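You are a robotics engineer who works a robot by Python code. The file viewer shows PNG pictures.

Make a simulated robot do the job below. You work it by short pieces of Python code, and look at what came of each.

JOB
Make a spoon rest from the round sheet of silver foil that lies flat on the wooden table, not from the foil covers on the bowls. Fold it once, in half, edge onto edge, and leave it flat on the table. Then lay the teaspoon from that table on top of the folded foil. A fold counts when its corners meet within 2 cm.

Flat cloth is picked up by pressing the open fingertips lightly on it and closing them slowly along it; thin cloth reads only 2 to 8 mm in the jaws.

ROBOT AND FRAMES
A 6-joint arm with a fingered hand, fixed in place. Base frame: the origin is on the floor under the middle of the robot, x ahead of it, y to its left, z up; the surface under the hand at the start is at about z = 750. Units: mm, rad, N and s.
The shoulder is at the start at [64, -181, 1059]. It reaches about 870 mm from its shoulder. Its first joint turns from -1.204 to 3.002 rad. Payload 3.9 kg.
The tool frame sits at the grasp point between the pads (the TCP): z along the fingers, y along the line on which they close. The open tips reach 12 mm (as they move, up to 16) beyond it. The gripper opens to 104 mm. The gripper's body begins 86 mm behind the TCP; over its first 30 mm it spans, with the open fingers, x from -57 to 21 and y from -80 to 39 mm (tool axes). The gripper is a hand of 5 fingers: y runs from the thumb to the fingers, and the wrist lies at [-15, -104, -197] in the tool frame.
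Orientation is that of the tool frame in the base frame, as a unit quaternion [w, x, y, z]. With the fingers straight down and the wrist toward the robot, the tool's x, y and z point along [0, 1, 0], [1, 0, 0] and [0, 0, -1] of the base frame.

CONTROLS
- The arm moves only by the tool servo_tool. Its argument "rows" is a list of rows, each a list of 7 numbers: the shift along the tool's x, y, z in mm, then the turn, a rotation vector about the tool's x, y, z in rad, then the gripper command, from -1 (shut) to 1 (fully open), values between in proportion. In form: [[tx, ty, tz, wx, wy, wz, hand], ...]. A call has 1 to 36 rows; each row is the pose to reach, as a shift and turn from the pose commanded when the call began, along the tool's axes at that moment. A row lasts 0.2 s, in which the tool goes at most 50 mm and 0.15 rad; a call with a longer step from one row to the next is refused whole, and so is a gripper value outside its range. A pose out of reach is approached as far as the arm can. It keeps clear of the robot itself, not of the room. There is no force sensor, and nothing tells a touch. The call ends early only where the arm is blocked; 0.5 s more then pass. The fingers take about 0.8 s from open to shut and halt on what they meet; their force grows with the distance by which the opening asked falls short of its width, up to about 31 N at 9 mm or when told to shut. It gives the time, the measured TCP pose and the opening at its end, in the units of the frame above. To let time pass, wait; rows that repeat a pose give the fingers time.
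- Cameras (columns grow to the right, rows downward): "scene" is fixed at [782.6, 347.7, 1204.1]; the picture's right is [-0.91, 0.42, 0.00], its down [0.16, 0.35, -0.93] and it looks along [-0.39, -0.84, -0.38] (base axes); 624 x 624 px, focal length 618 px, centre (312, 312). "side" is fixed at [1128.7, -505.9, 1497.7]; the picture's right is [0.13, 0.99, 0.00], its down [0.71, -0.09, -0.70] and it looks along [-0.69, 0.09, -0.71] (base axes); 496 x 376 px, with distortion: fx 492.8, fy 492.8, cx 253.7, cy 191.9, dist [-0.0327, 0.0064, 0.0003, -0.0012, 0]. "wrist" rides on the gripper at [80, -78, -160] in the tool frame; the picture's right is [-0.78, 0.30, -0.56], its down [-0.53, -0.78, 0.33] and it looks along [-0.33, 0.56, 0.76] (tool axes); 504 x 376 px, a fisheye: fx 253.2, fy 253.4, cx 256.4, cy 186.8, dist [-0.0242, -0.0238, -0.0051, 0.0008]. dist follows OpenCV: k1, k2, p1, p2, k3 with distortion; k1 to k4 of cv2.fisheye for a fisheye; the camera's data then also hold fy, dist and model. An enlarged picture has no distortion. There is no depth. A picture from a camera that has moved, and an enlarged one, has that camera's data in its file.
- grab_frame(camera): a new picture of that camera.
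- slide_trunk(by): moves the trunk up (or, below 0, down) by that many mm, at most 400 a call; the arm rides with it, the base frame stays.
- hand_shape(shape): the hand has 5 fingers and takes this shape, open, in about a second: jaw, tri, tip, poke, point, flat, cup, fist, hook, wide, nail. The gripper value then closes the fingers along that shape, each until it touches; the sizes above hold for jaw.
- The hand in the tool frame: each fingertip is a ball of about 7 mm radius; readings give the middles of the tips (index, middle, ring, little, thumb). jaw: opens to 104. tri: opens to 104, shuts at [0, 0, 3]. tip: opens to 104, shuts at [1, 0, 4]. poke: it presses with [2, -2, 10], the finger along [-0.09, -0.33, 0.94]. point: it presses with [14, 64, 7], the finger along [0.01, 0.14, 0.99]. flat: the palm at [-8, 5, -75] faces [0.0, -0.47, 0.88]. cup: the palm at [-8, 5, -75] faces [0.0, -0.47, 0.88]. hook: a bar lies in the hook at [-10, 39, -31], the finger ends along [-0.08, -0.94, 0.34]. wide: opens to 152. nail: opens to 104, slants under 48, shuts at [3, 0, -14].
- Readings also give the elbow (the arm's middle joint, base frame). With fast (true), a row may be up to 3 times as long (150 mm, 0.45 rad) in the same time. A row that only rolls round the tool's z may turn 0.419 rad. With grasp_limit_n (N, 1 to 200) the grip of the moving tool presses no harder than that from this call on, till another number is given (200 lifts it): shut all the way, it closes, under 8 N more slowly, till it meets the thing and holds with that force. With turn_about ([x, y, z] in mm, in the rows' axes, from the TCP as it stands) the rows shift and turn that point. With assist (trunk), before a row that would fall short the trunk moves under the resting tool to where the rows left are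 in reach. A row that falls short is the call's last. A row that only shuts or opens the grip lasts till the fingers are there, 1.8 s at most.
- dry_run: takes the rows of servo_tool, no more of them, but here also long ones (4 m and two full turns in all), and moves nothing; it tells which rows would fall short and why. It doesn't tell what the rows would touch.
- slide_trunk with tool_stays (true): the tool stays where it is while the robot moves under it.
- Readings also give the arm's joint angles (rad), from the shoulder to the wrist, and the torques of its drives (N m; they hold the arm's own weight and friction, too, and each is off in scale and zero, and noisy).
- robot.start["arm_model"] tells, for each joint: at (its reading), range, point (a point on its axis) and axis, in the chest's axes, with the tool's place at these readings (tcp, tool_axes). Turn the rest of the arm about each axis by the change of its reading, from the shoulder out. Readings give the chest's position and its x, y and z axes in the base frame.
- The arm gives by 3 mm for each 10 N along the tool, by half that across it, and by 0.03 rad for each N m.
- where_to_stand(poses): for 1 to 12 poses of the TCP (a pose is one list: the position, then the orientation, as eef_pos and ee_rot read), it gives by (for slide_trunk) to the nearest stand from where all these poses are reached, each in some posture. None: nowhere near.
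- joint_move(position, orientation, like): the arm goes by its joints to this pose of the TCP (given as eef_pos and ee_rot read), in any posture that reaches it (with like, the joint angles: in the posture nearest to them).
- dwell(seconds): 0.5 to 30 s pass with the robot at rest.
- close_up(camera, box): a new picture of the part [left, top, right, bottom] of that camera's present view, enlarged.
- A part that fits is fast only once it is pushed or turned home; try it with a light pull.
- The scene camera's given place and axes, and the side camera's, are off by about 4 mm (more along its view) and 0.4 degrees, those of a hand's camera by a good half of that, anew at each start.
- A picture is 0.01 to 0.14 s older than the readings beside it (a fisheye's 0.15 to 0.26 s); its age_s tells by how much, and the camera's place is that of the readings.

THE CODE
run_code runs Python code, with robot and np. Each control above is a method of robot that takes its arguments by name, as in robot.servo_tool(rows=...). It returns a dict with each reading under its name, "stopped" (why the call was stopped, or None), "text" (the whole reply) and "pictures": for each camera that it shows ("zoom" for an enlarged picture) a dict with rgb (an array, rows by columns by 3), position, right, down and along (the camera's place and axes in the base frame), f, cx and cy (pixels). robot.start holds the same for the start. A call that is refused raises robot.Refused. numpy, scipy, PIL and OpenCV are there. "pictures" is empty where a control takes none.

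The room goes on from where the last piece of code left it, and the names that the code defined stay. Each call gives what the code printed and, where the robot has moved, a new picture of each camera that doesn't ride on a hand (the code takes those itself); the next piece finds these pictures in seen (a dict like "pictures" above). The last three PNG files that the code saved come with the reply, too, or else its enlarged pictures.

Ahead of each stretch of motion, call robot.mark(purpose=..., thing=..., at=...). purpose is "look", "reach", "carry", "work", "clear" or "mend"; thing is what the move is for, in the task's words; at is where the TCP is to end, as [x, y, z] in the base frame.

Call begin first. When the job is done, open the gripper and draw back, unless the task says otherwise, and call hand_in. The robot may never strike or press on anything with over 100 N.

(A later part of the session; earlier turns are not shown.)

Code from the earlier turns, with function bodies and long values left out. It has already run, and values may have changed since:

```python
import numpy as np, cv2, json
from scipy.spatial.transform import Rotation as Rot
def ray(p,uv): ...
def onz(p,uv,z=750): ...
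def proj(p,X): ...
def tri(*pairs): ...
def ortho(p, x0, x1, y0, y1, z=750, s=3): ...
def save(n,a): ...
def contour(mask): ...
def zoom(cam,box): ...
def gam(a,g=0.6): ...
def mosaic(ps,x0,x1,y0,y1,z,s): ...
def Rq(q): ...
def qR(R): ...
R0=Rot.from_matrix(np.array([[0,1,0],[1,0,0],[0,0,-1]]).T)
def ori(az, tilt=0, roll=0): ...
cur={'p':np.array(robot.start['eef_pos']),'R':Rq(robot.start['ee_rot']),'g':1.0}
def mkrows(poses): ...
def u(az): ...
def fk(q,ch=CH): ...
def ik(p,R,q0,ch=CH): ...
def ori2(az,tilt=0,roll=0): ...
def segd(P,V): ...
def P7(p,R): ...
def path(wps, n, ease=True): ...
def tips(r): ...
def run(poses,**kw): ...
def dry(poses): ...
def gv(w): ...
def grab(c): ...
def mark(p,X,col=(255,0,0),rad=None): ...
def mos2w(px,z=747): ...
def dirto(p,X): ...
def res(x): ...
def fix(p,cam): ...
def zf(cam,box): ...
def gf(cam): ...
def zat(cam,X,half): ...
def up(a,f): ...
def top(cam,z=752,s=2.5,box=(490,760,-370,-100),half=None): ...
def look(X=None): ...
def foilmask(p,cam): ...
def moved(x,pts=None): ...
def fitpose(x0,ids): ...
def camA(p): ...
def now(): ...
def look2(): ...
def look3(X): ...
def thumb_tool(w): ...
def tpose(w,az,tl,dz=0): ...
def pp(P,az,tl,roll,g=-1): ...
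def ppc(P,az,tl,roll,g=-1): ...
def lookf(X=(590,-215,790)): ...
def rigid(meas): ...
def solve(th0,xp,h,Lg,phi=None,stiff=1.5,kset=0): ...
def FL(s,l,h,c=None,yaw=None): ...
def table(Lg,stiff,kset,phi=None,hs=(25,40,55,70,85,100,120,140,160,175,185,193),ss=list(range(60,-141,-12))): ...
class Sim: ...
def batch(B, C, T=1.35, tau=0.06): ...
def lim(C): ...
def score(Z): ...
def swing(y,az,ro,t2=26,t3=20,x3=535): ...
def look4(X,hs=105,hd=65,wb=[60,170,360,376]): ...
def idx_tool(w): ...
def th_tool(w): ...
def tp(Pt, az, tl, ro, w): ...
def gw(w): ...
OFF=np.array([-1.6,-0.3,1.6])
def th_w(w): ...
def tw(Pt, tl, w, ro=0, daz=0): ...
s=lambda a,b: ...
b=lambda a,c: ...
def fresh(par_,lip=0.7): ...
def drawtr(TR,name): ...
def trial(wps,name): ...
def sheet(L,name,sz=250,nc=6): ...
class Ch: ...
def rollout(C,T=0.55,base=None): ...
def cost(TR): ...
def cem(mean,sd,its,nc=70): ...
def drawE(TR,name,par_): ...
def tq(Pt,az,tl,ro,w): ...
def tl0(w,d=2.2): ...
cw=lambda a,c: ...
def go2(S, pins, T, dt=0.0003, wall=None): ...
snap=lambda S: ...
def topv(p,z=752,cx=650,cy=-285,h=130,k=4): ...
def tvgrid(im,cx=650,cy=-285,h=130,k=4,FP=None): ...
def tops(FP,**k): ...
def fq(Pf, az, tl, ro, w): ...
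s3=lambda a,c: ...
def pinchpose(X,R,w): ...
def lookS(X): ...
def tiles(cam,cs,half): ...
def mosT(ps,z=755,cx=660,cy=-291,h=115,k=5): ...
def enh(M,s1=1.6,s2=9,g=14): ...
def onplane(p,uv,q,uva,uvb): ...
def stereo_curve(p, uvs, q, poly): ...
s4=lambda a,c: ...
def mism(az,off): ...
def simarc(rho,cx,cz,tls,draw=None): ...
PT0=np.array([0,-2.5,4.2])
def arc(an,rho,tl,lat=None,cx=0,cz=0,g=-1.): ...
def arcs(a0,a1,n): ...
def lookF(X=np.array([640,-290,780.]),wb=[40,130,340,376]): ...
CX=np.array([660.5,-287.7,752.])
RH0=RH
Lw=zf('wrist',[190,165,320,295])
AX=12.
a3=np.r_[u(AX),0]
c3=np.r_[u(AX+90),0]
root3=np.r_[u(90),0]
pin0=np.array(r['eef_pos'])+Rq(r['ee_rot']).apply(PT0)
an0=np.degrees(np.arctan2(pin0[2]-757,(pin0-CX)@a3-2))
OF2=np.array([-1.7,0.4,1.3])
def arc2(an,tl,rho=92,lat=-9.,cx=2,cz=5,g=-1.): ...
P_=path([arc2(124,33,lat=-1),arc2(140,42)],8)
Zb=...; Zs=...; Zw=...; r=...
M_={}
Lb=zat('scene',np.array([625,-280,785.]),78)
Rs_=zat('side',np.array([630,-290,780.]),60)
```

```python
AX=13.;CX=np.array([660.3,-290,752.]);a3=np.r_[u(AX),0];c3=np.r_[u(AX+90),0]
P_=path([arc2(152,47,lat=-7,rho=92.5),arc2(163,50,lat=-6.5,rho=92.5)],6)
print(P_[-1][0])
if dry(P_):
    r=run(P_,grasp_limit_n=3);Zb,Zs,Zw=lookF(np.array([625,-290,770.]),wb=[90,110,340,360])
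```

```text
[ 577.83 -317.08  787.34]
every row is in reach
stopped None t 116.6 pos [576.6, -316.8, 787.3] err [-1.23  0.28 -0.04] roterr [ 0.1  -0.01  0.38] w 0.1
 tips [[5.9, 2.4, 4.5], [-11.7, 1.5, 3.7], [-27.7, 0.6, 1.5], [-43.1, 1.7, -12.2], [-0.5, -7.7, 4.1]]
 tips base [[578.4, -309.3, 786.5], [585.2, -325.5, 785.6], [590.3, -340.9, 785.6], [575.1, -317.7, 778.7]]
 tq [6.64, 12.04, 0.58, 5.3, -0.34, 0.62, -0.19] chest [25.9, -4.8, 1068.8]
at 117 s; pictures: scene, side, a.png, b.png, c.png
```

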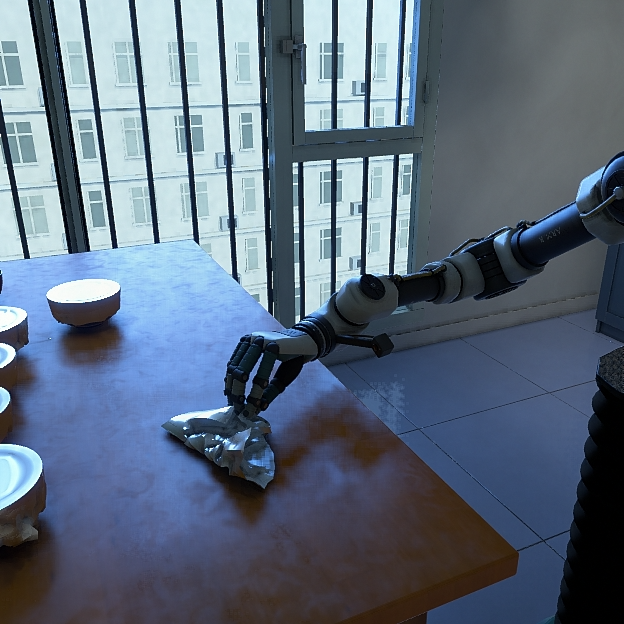

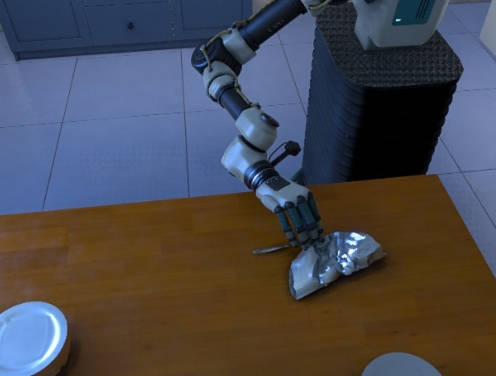

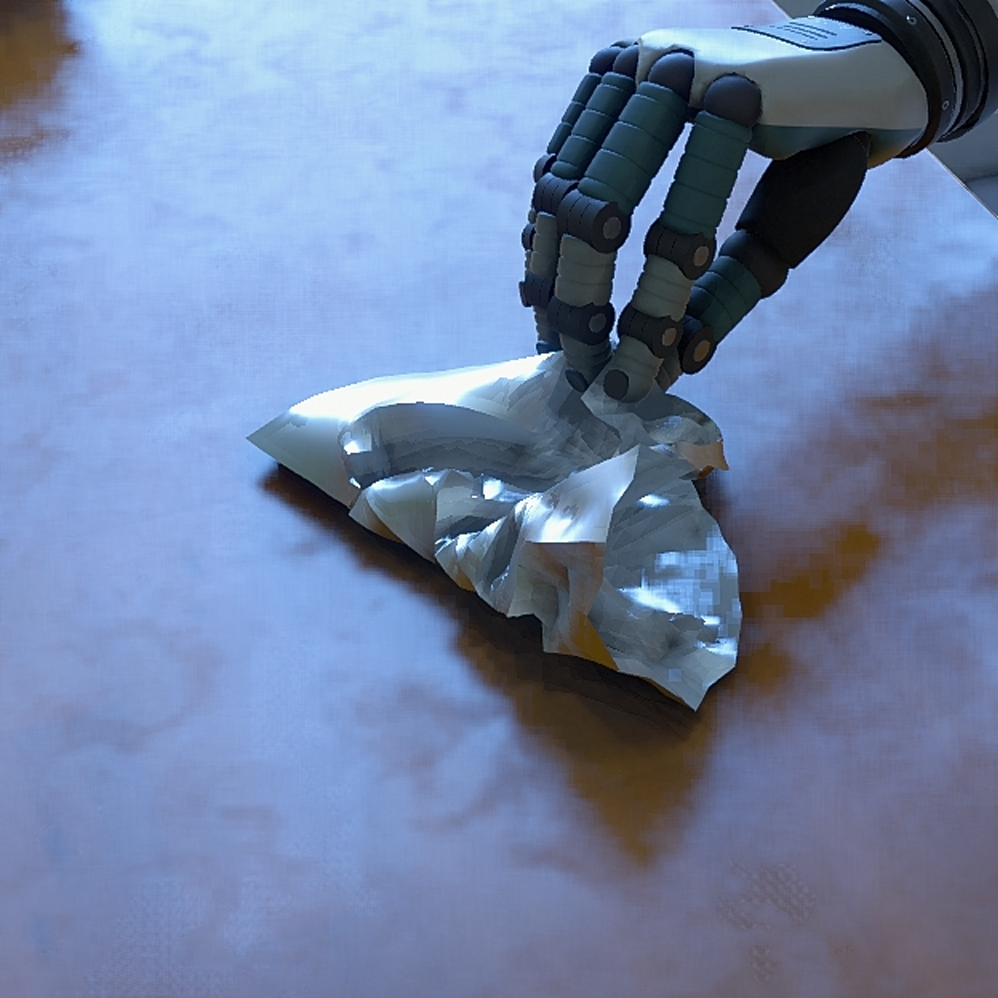

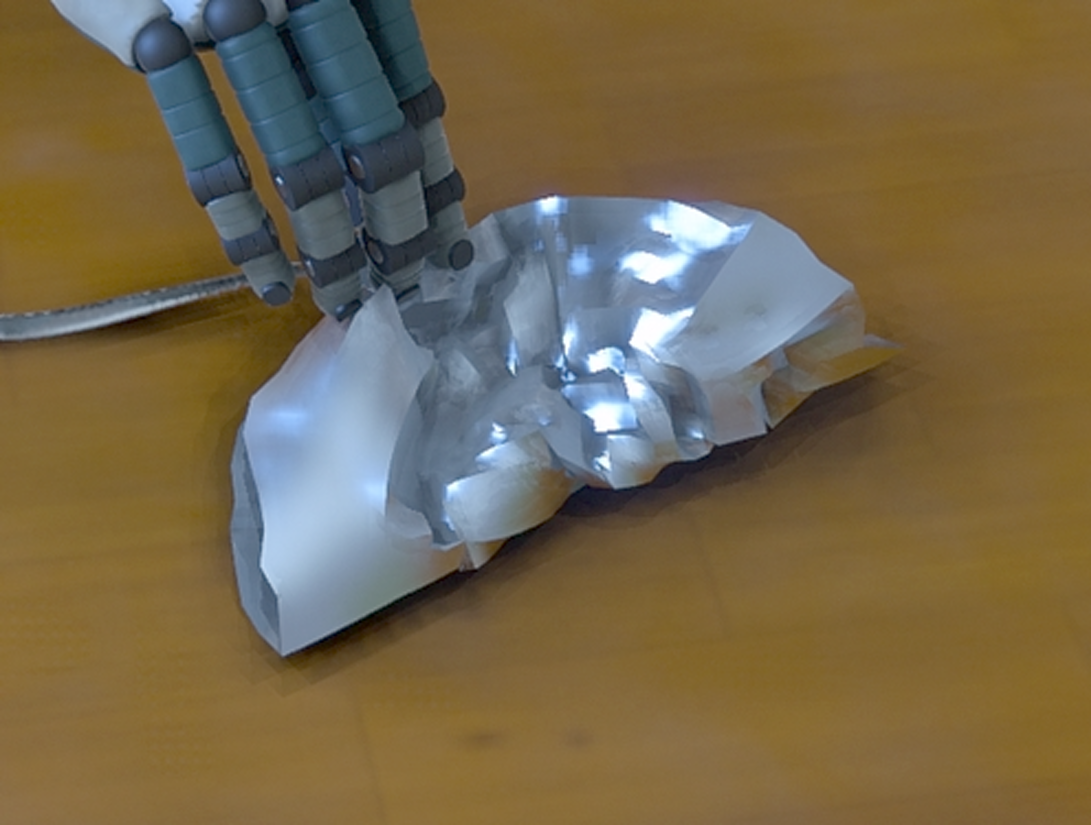

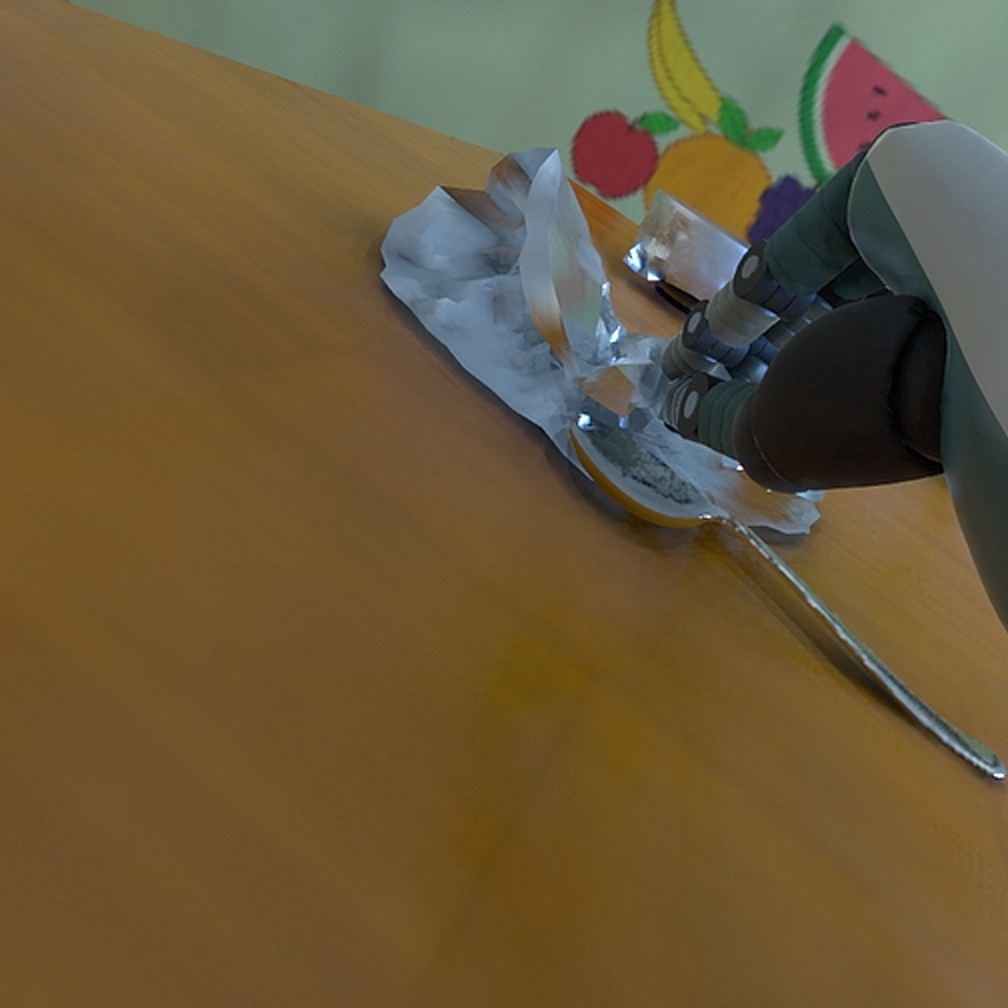

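```python
p0_=cur['p'].copy();R_=cur['R'];bk=R_.apply([0,0,-1.])
P_=[(p0_+[0,0,0.5],R_,gw(6)),(p0_+[0,0,1.5],R_,gw(13)),(p0_+[0,0,2]+2*bk,R_,gw(20)),(p0_+[0,0,1]+9*bk,R_,gw(20)),(p0_+19*bk,R_,gw(20)),(p0_+28*bk,R_,gw(20)),(p0_+34*bk+[0,0,2],R_,gw(20))]
if dry(P_):
    robot.mark(purpose='clear',thing='silver foil',at=[float(v) for v in P_[-1][0]])
    r=run(P_,grasp_limit_n=2);Zb,Zs,Zw=lookF(np.array([620,-290,770.]),wb=[90,110,340,360])
```

```text
would fall short: row 7 (row 7: joint 4 at its end (1 is at the shoulder); short by 7.0 mm and 0.0 rad; another posture of the arm reaches the last pose; with assist the robot looks for a place from which the rows are in reach)
at 117 s; pictures: scene, side
```

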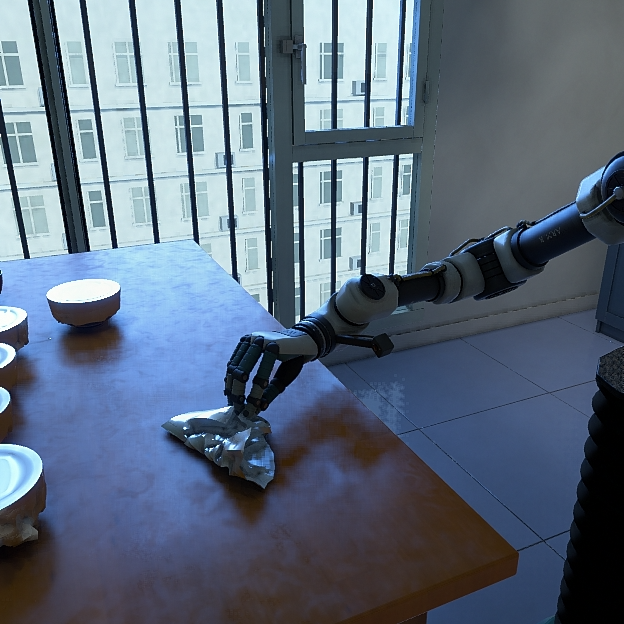

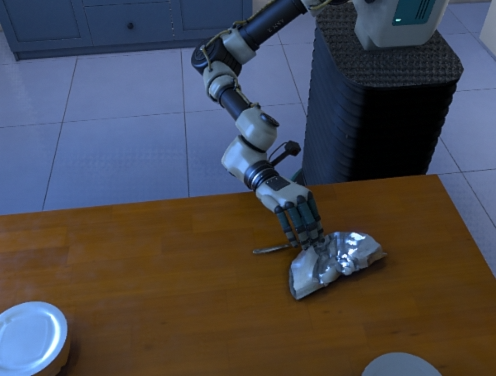

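```python
Rt=lambda d:Rot.from_rotvec(c3*np.radians(d))*R_
P_=[(p0_+[0,0,0.5],R_,gw(6)),(p0_+[0,0,1.5],R_,gw(13)),(p0_+[0,0,2]+2*bk,Rt(1),gw(20)),(p0_+[0,0,1]+9*bk,Rt(3),gw(20)),(p0_+18*bk,Rt(6),gw(20)),(p0_+27*bk,Rt(10),gw(20)),(p0_+33*bk+[0,0,2],Rt(13),gw(20))]
if dry(P_):
    robot.mark(purpose='clear',thing='silver foil',at=[float(v) for v in P_[-1][0]])
    r=run(P_,grasp_limit_n=2);Zb,Zs,Zw=lookF(np.array([620,-290,770.]),wb=[90,110,340,360])
```

```text
every row is in reach
stopped None t 119.6 pos [553.2, -327.8, 810.4] err [-2.26  1.46  0.07] roterr [-0.11  0.02 -0.16] w 20.3
 tips [[5.7, 17.4, 3.8], [-10.7, 16.9, 3.8], [-27.2, 17.7, -0.4], [-42.7, 19.1, -11.9], [0.3, -18.9, 3.4]]
 tips base [[565.4, -316.3, 818.6], [572.2, -331.1, 816.8], [577.9, -347.0, 819.1], [541.0, -332.0, 796.2]]
 tq [5.7, 13.19, 0.36, 3.93, -0.78, 1.13, -0.25] chest [25.8, -4.9, 1068.8]
at 120 s; pictures: scene, side, a.png, b.png, c.png
```

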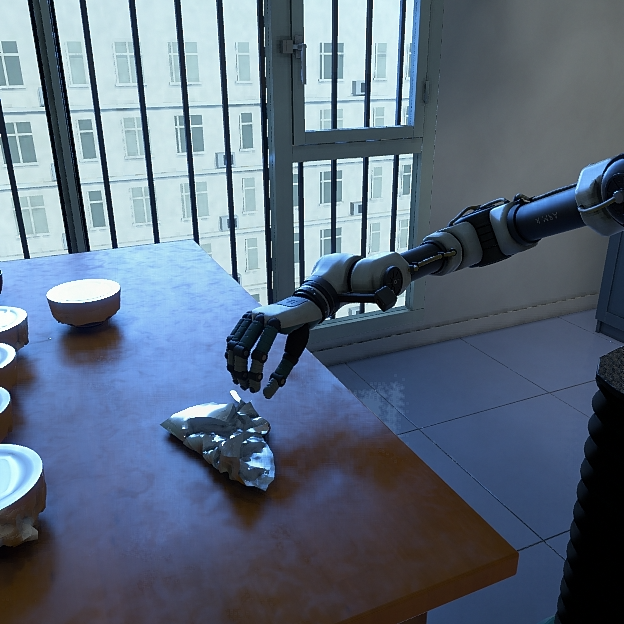

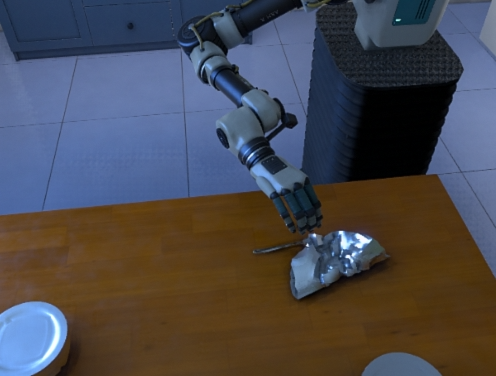

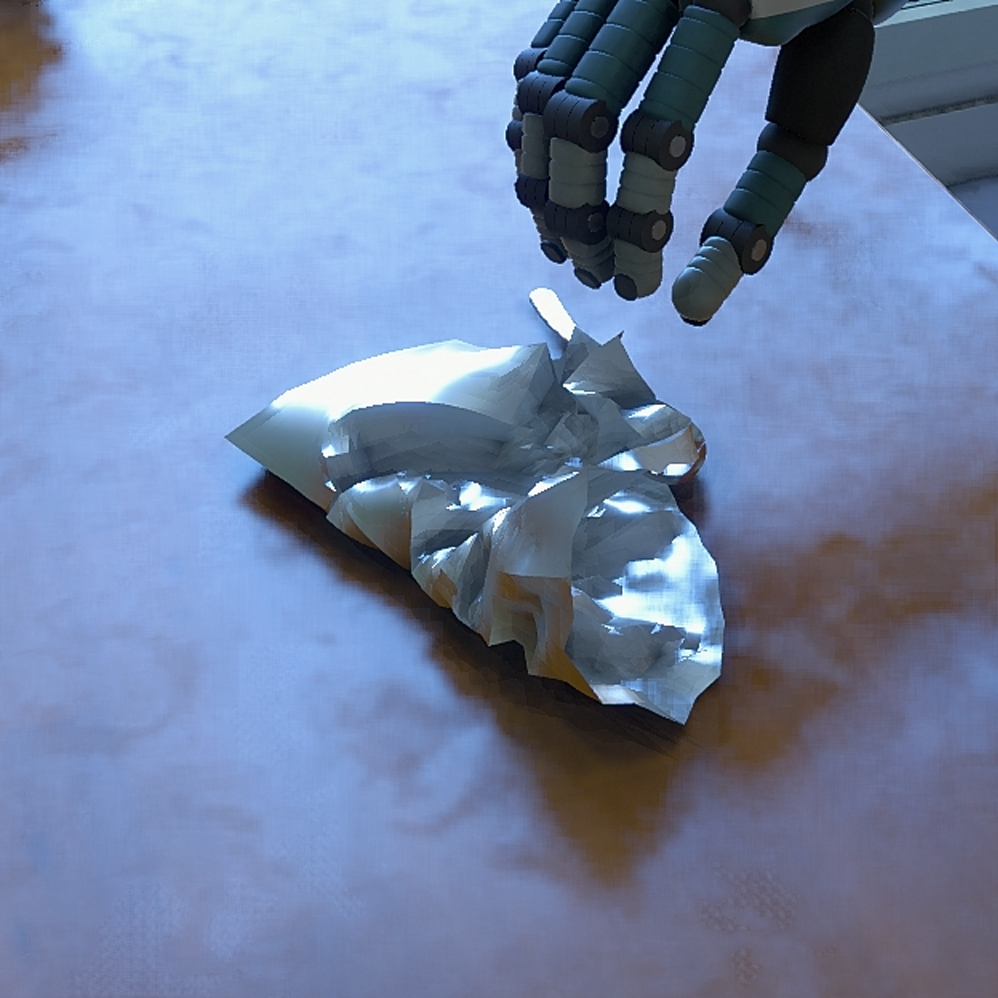

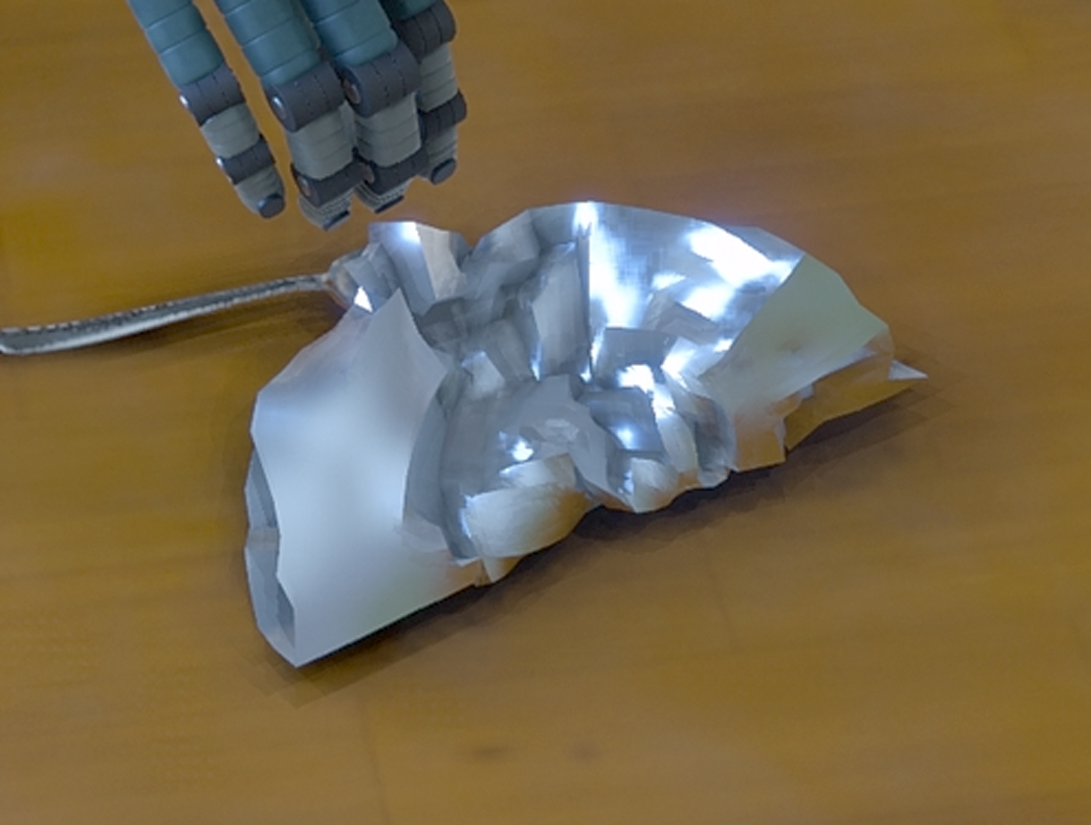

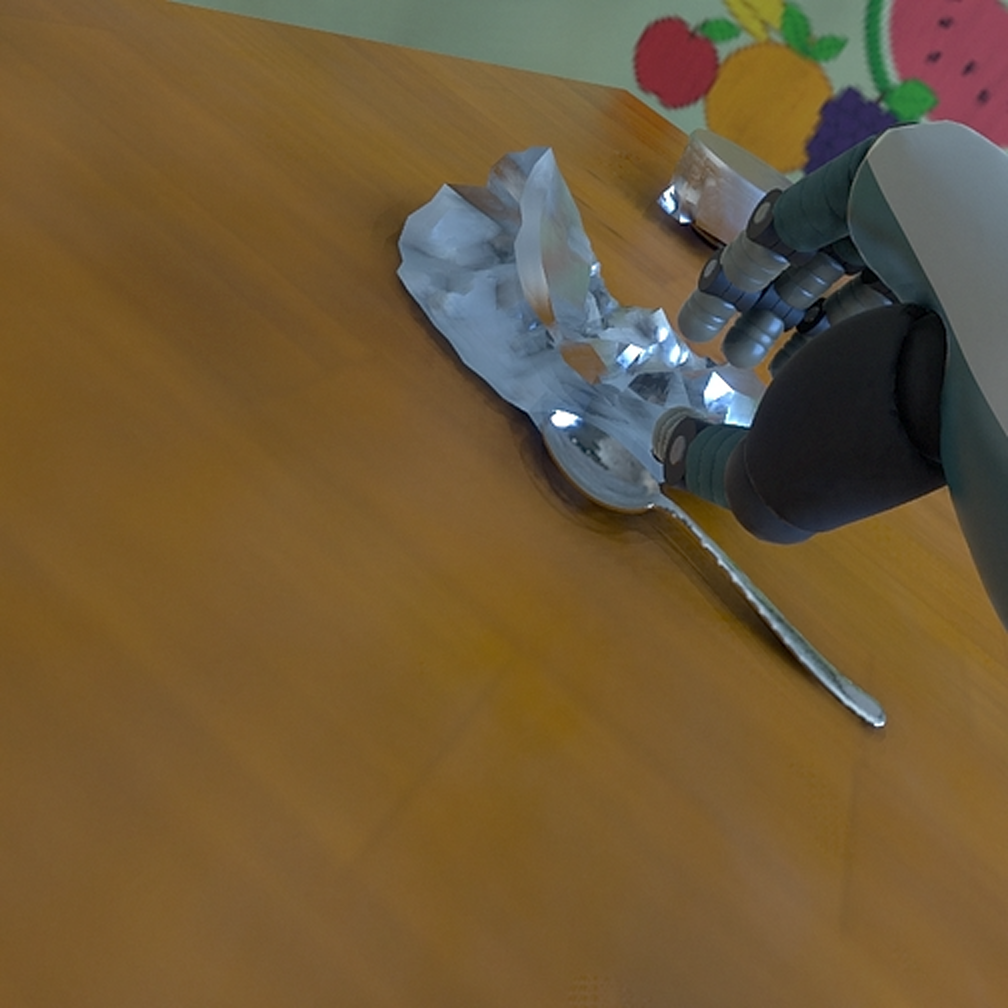

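```python
M_={}
for k_,prs_ in {20:[(Zb,b(685,724)),(Zs,s(927,376)),(Zw,cw(445,184))],'k1':[(Zb,b(570,578)),(Zs,s(888,327))],'k1w':[(Zb,b(570,578)),(Zw,cw(550,148))],'k2':[(Zb,b(587,470)),(Zs,s(805,253))],'k2w':[(Zs,s(805,253)),(Zw,cw(515,243))],'k0':[(Zb,b(570,645)),(Zs,s(893,357))],'18':[(Zb,b(603,703)),(Zw,cw(485,188))],'Rend':[(Zb,b(224,437)),(Zs,s(296,667))],58:[(Zb,b(455,340)),(Zs,s(259,390))],5:[(Zb,b(691,420)),(Zs,s(528,209))],'pk':[(Zb,b(546,343)),(Zs,s(400,288))],'hem1':[(Zb,b(577,325)),(Zs,s(371,222))],'hem2':[(Zb,b(623,331)),(Zs,s(413,221))],'mid':[(Zb,b(412,575)),(Zs,s(638,513))],'mid2':[(Zb,b(327,517)),(Zs,s(495,582))],'mid3':[(Zb,b(492,646)),(Zs,s(737,471))],'mid4':[(Zb,b(527,672)),(Zs,s(785,462))],'w':[(Zb,b(497,572)),(Zs,s(800,397))],'bump':[(Zb,b(415,480)),(Zs,s(567,455))]}.items():
    X_,e_=tri(*prs_);print(k_,X_.round(1),np.round(e_,1));M_[k_]=X_
Lb=zat('scene',np.array([625,-240,785.]),55);Rs_=zat('side',np.array([625,-250,780.]),42);Lw=zf('wrist',[155,140,275,260])
save('a.png',up(gam(Lb['rgb'],0.7),1.6));save('b.png',up(gam(Rs_['rgb']),2.2));save('c.png',up(gam(Lw['rgb'],0.8),2))
```

```text
20 [ 615.4 -183.7  769. ] [11.1  4.9  9. ]
k1 [ 626.6 -203.8  801. ] [0.4 0.4]
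k1w [ 629.9 -210.4  805.3] [8.3 8.3]
k2 [ 613.5 -224.9  817.8] [0.4 0.4]
k2w [ 597.8 -226.8  789.3] [12.9 12.9]
k0 [ 627.6 -199.1  785.5] [1.5 1.5]
18 [ 627.7 -195.2  774.7] [7.4 7.4]
Rend [ 683.8 -370.   762.6] [0.1 0.1]
58 [ 610.8 -366.5  780.4] [0.4 0.4]
5 [ 564.1 -282.8  786.5] [0.1 0.1]
pk [ 593.7 -326.2  796.3] [0.1 0.1]
hem1 [ 579.3 -330.3  800.4] [4.3 4.3]
hem2 [ 572.6 -318.3  798.7] [0.8 0.8]
mid [ 651.6 -272.6  765.3] [0.1 0.1]
mid2 [ 665.7 -314.1  762.8] [0.2 0.2]
mid3 [ 638.3 -240.9  759. ] [0.1 0.1]
mid4 [ 634.2 -226.7  757.5] [1.5 1.5]
w [ 638.6 -229.2  790.4] [0. 0.]
bump [ 643.8 -291.8  783.1] [0.3 0.3]
at 120 s; pictures: a.png, b.png, c.png
```

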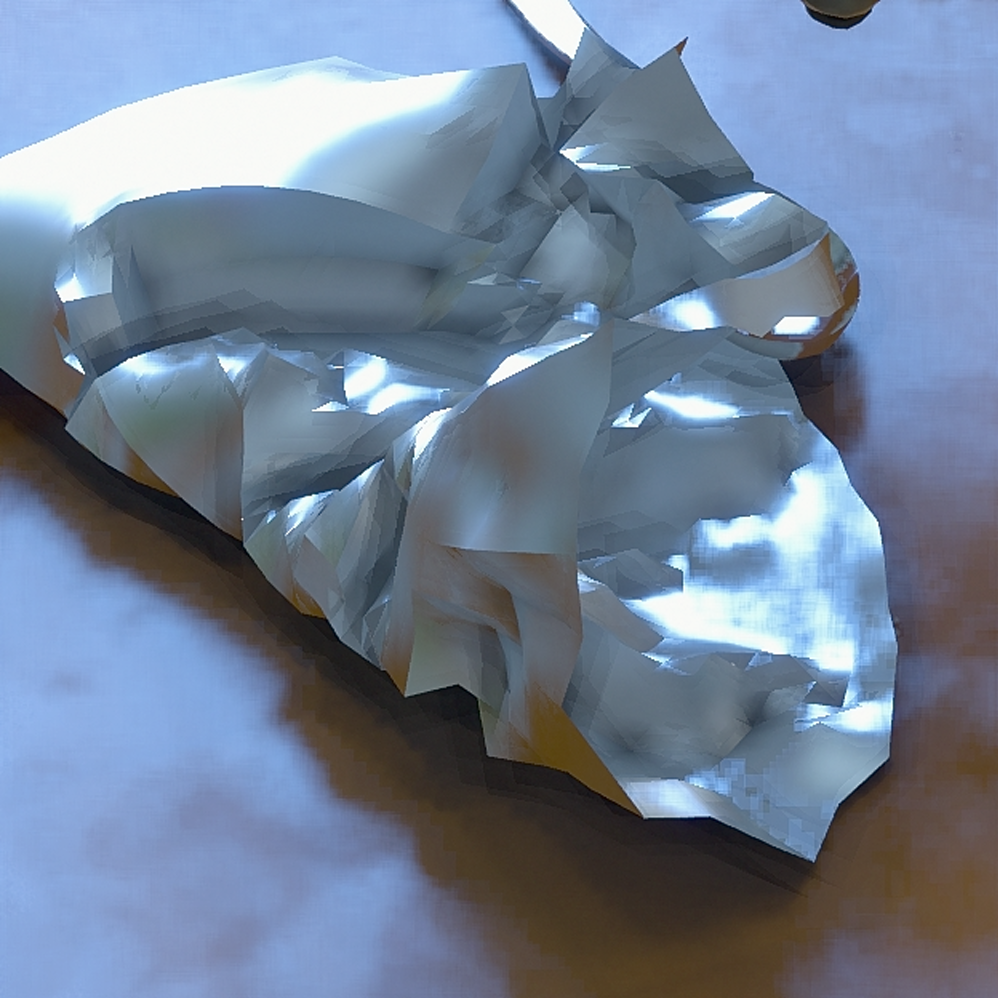

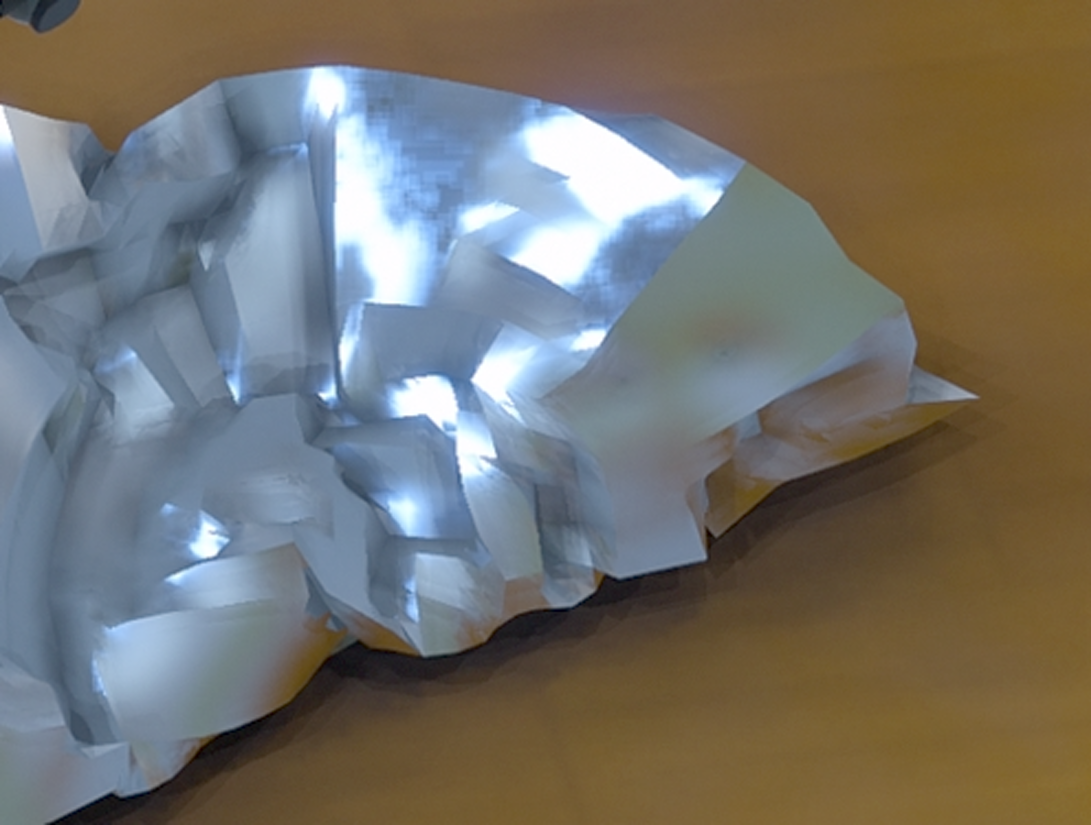

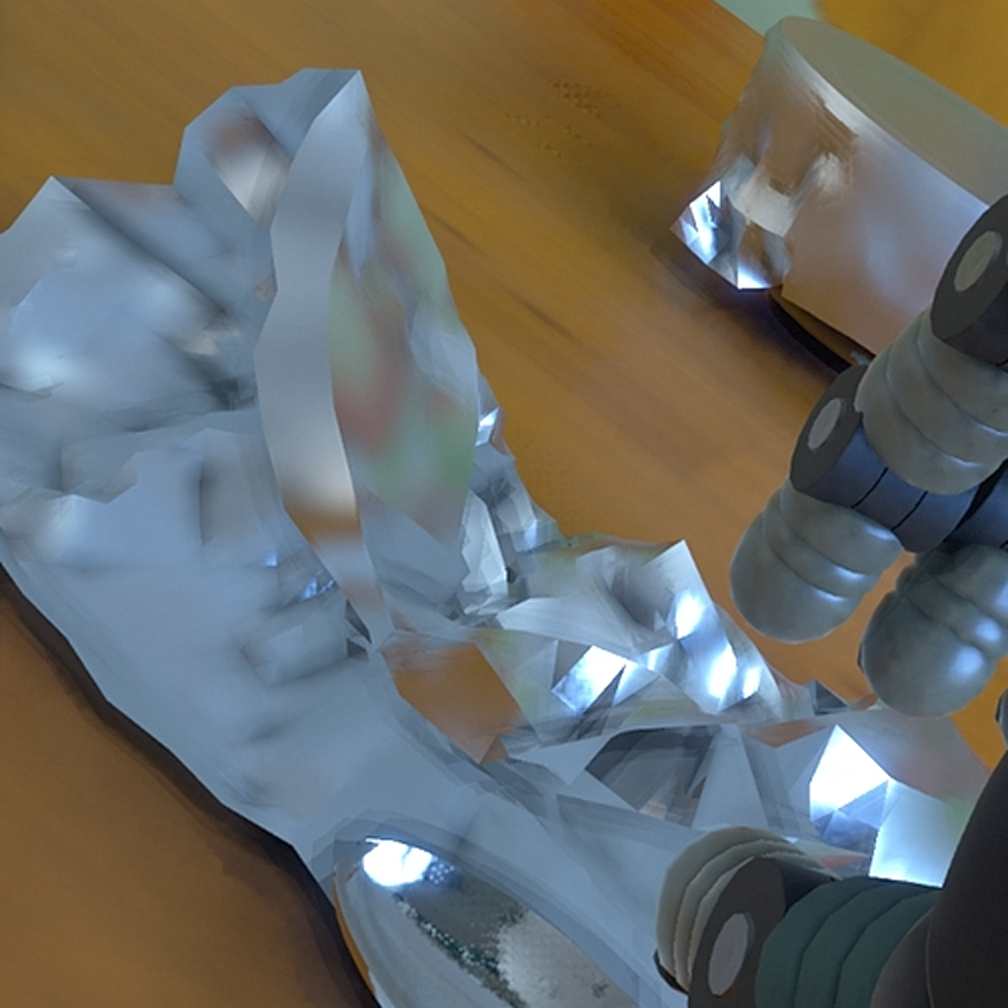

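```python
CN=np.array([658,-284.]);nn=u(19.5);tn=u(109.5)
Fp=lambda d,z,t=4:np.r_[CN+d*nn+t*tn,z]
wp=[fq([590,-312,842],26,22,1,30),fq(Fp(-12,836),30,-2,1,36),fq(Fp(0,812),30,-10,1,36),fq(Fp(-7,787),30,-10,1,36)]
P_=path(wp,12)[:-1]+[fq(Fp(d,z),30,-10,1,36) for d,z in[(-7,787),(-11,779),(-15,771),(-18,764),(-20,758.5),(-20,757.3),(-20,757.3)]]
for p_,R_,g_ in P_: print(p_.round(0),'thumb',(p_+OFF+R_.apply(th_tool((g_+1)*76))).round(0),np.degrees((R_*R0.inv()).as_euler('ZYX')).round(0))
F2=np.array([674,-265,757.3])
dry(P_+[fq(F2,-15,-4,1,50),fq(F2,-15,0,1,84)])
```

```text
[ 557. -328.  814.] thumb [ 543. -334.  803.] [ 23. -36.   6.]
[ 560. -327.  820.] thumb [ 545. -333.  809.] [ 24. -32.   4.]
[ 565. -325.  828.] thumb [ 548. -332.  818.] [ 25. -28.   3.]
[ 572. -321.  836.] thumb [ 553. -330.  827.] [ 26. -22.   1.]
[ 584. -316.  843.] thumb [ 563. -326.  836.] [ 27. -16.   1.]
[ 598. -309.  846.] thumb [ 576. -320.  841.] [28. -9.  1.]
[ 613. -302.  844.] thumb [ 590. -314.  842.] [29. -3.  1.]
[ 627. -296.  838.] thumb [ 603. -309.  838.] [30.  3.  1.]
[ 636. -293.  828.] thumb [ 612. -305.  830.] [30.  7.  1.]
[ 637. -292.  814.] thumb [ 613. -305.  818.] [30. 10.  1.]
[ 634. -293.  802.] thumb [ 610. -306.  805.] [30. 10.  1.]
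[ 631. -294.  794.] thumb [ 607. -307.  797.] [30. 10.  1.]
[ 627. -296.  786.] thumb [ 604. -309.  789.] [30. 10.  1.]
[ 623. -297.  778.] thumb [ 600. -310.  781.] [30. 10.  1.]
[ 620. -298.  771.] thumb [ 597. -311.  774.] [30. 10.  1.]
[ 619. -299.  765.] thumb [ 595. -312.  769.] [30. 10.  1.]
[ 619. -299.  764.] thumb [ 595. -312.  767.] [30. 10.  1.]
[ 619. -299.  764.] thumb [ 595. -312.  767.] [30. 10.  1.]
every row is in reach
at 120 s; pictures: scene, side
```

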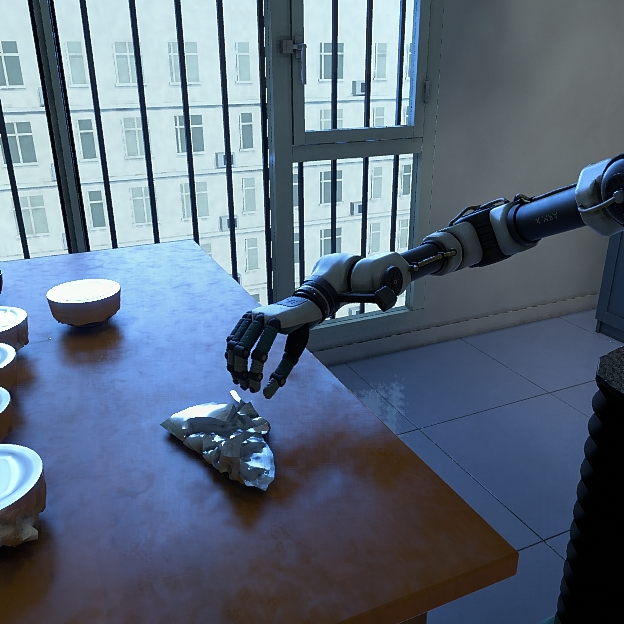

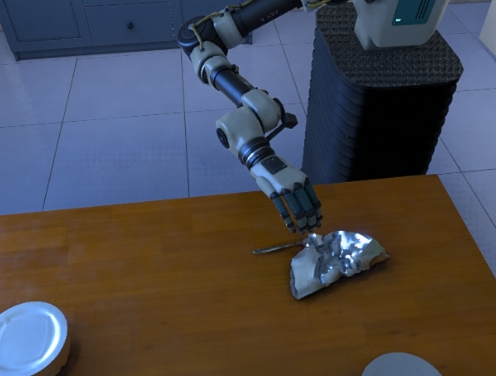

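```python
import inspect
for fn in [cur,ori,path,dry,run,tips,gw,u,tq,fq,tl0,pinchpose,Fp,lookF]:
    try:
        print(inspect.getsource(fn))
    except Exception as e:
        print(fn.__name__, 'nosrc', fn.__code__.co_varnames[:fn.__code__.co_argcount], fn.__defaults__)
print(OFF)
print(len(P_), P_[0], P_[-1])
lookF([630,-290,770])
```

```text
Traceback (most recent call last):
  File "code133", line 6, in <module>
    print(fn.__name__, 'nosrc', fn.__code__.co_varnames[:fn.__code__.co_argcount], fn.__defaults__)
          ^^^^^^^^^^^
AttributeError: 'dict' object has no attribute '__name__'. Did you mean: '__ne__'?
at 120 s; pictures: none, as the robot has not moved
```

```python
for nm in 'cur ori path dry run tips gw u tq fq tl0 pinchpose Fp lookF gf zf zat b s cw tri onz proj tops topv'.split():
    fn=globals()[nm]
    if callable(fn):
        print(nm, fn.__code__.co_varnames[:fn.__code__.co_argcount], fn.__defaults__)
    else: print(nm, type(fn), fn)
print(OFF)
print(len(P_), P_[0], P_[-1])
lookF([630,-290,770])
```

```text
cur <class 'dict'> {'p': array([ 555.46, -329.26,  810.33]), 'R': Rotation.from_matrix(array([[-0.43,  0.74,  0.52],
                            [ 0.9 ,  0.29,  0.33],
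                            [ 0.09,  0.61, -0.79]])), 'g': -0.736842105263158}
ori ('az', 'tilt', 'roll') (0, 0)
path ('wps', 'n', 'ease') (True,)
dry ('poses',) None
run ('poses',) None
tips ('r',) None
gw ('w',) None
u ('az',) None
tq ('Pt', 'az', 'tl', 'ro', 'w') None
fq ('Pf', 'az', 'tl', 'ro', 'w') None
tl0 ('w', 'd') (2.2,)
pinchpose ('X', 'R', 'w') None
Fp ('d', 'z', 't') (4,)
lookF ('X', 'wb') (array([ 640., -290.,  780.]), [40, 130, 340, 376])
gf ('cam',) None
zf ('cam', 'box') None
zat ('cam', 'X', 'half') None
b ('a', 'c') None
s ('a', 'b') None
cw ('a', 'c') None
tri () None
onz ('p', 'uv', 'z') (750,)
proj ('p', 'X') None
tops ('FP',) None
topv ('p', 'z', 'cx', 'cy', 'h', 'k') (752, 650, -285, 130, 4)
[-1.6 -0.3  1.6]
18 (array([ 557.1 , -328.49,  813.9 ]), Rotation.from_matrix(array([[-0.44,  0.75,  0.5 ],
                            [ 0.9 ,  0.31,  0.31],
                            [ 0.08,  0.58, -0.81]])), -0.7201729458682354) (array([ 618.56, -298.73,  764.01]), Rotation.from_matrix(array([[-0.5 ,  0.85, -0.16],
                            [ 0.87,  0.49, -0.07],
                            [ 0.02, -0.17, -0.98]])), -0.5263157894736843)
at 120 s; pictures: a.png, b.png, c.png
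```

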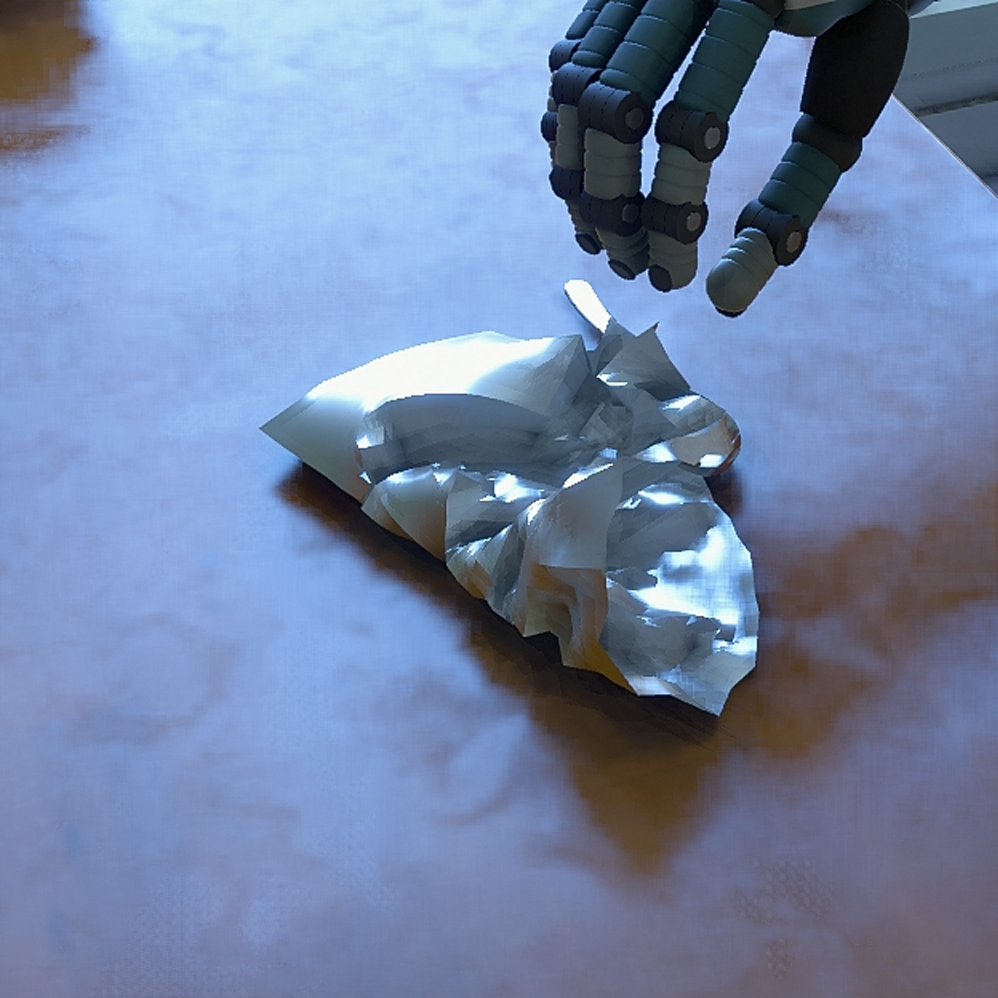

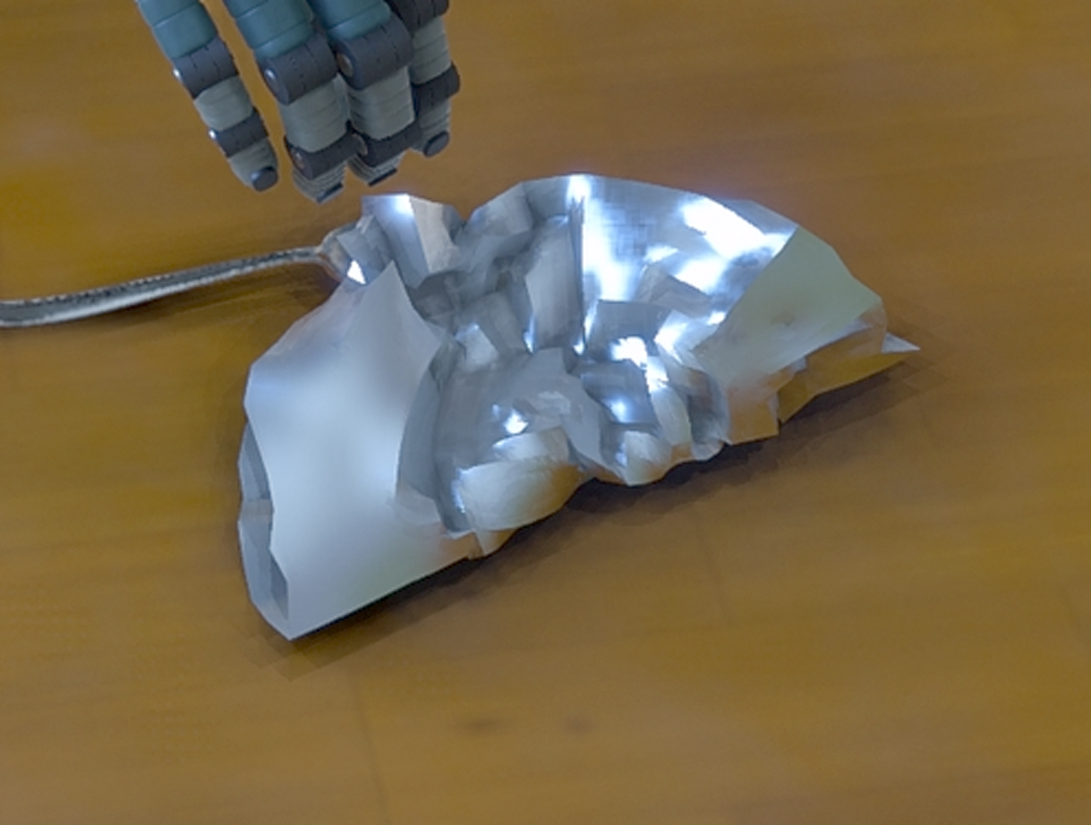

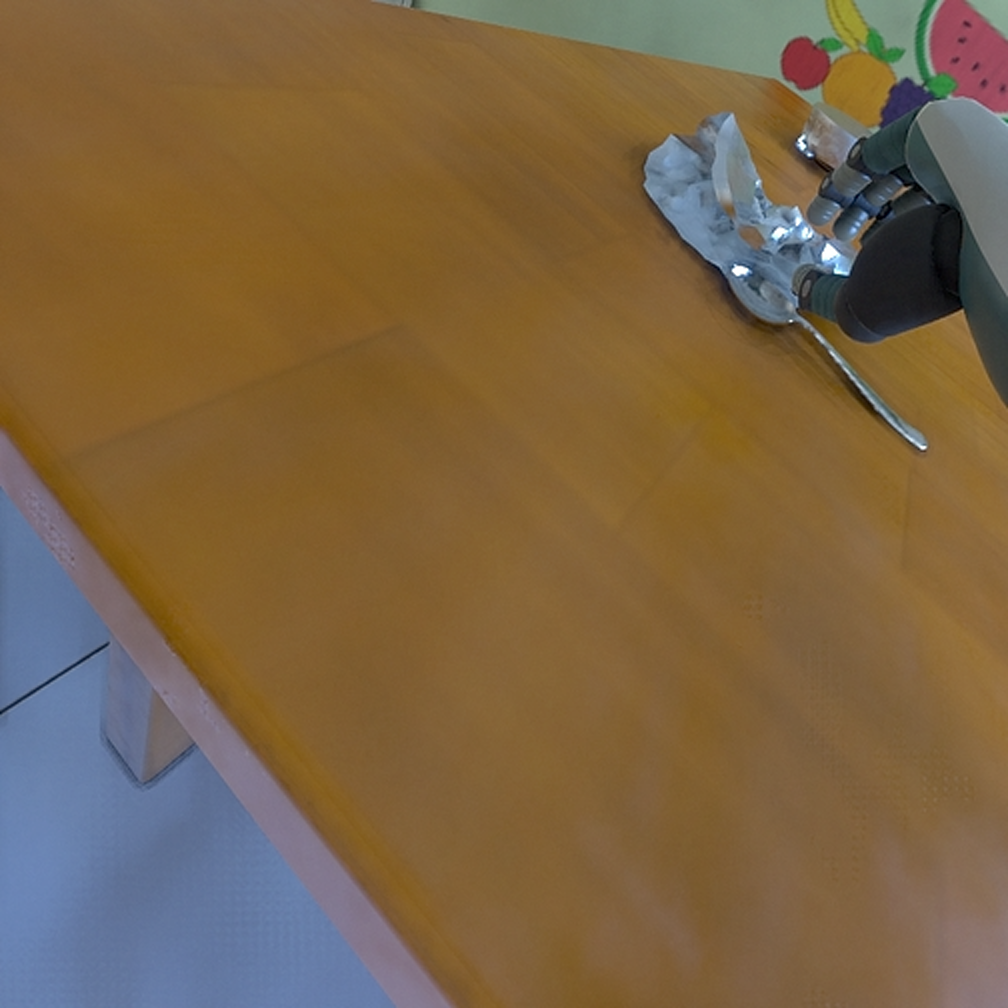

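```python
for p,R,g in P_:
    w=(g+1)/2*152
    M=R.as_matrix()
    f=p+M@np.array([0,w/2+7,3]); t=p+M@np.array([0,-w/2-7,3])
    print(p.round(0), round(w), 'f',f.round(0),'t',t.round(0))
print(dry(P_))
```

```text
[ 557. -328.  814.] 21 f [ 572. -322.  822.] t [ 545. -333.  801.]
[ 560. -327.  820.] 23 f [ 576. -320.  827.] t [ 547. -333.  807.]
[ 565. -325.  828.] 26 f [ 582. -317.  835.] t [ 550. -332.  816.]
[ 572. -321.  836.] 30 f [ 592. -312.  842.] t [ 555. -330.  825.]
[ 584. -316.  843.] 32 f [ 604. -305.  846.] t [ 565. -325.  834.]
[ 598. -309.  846.] 33 f [ 619. -297.  847.] t [ 578. -319.  839.]
[ 613. -302.  844.] 35 f [ 635. -290.  843.] t [ 592. -313.  840.]
[ 627. -296.  838.] 36 f [ 648. -283.  834.] t [ 605. -308.  836.]
[ 636. -293.  828.] 36 f [ 657. -280.  822.] t [ 614. -305.  828.]
[ 637. -292.  814.] 36 f [ 658. -280.  807.] t [ 615. -305.  816.]
[ 634. -293.  802.] 36 f [ 654. -281.  794.] t [ 612. -306.  803.]
[ 631. -294.  794.] 36 f [ 652. -282.  786.] t [ 609. -307.  795.]
[ 627. -296.  786.] 36 f [ 648. -284.  778.] t [ 605. -308.  787.]
[ 623. -297.  778.] 36 f [ 644. -285.  770.] t [ 601. -310.  779.]
[ 620. -298.  771.] 36 f [ 641. -286.  763.] t [ 599. -311.  772.]
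[ 619. -299.  765.] 36 f [ 639. -287.  758.] t [ 597. -311.  767.]
[ 619. -299.  764.] 36 f [ 639. -287.  757.] t [ 597. -311.  765.]
[ 619. -299.  764.] 36 f [ 639. -287.  757.] t [ 597. -311.  765.]
every row is in reach
True
at 120 s; pictures: scene, side
```

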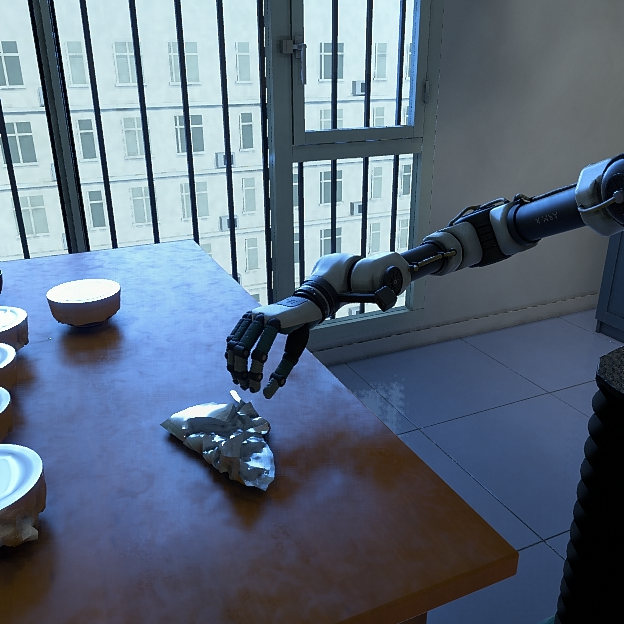

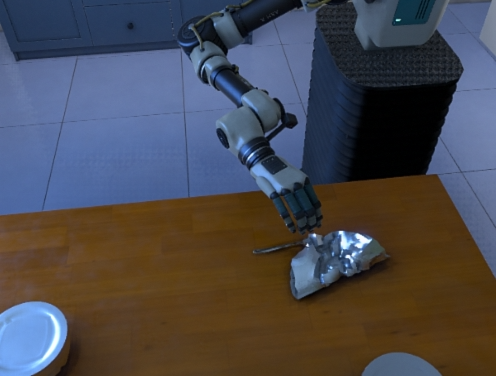

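```python
robot.mark(purpose='work',thing='silver foil',at=[float(x) for x in P_[-1][0].round(0)])
r=run(P_,grasp_limit_n=2)
print(r['text'][:900] if isinstance(r,dict) else r)
lookF([630,-290,770])
```

```text
stopped None t 124.2 pos [616.3, -298.3, 765.3] err [-2.26  0.43  1.29] roterr [-0.16  0.21  0.02] w 36.8
 tips [[5.7, 26.1, 3.0], [-11.7, 25.6, 4.5], [-26.7, 25.4, 0.4], [-42.2, 27.2, -12.2], [-0.6, -24.9, 2.6]]
 tips base [[635.3, -280.7, 758.0], [643.2, -296.2, 756.2], [651.2, -309.0, 760.0], [594.9, -311.3, 767.0]]
 tq [14.02, 5.6, 0.43, 5.95, -0.52, 0.37, -0.23] chest [27.6, -3.0, 1067.5]
clock: 124.2
eef_pos: [616.3, -298.3, 765.3]
ee_rot: [-0.052, 0.499, 0.862, -0.069]
grip_width: 36.8
shape: wide
fingertips: [[5.7, 26.1, 3.0], [-11.7, 25.6, 4.5], [-26.7, 25.4, 0.4], [-42.2, 27.2, -12.2], [-0.6, -24.9, 2.6]]
joint angles: [0.915, 0.276, 0.0, 1.492, 0.518, -1.789, -0.433]
joint torques: [14.02, 5.6, 0.43, 5.95, -0.52, 0.37, -0.23]
elbow: [294.1, -273.0, 834.3]
joints allow a turn about the tool's z of: [2.618, -1.047]
trunk travel left (down, up): [-175.0, 282.0]
chest position: [27.6, -3.0, 1067.5]
chest axes: [[0.9783, 0.0005, -0.2074], [0.0, 1.0, 0.0025], [0.2074, -0.0025, 0.9783]]
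at 124 s; pictures: scene, side, a.png, b.png, c.png
```

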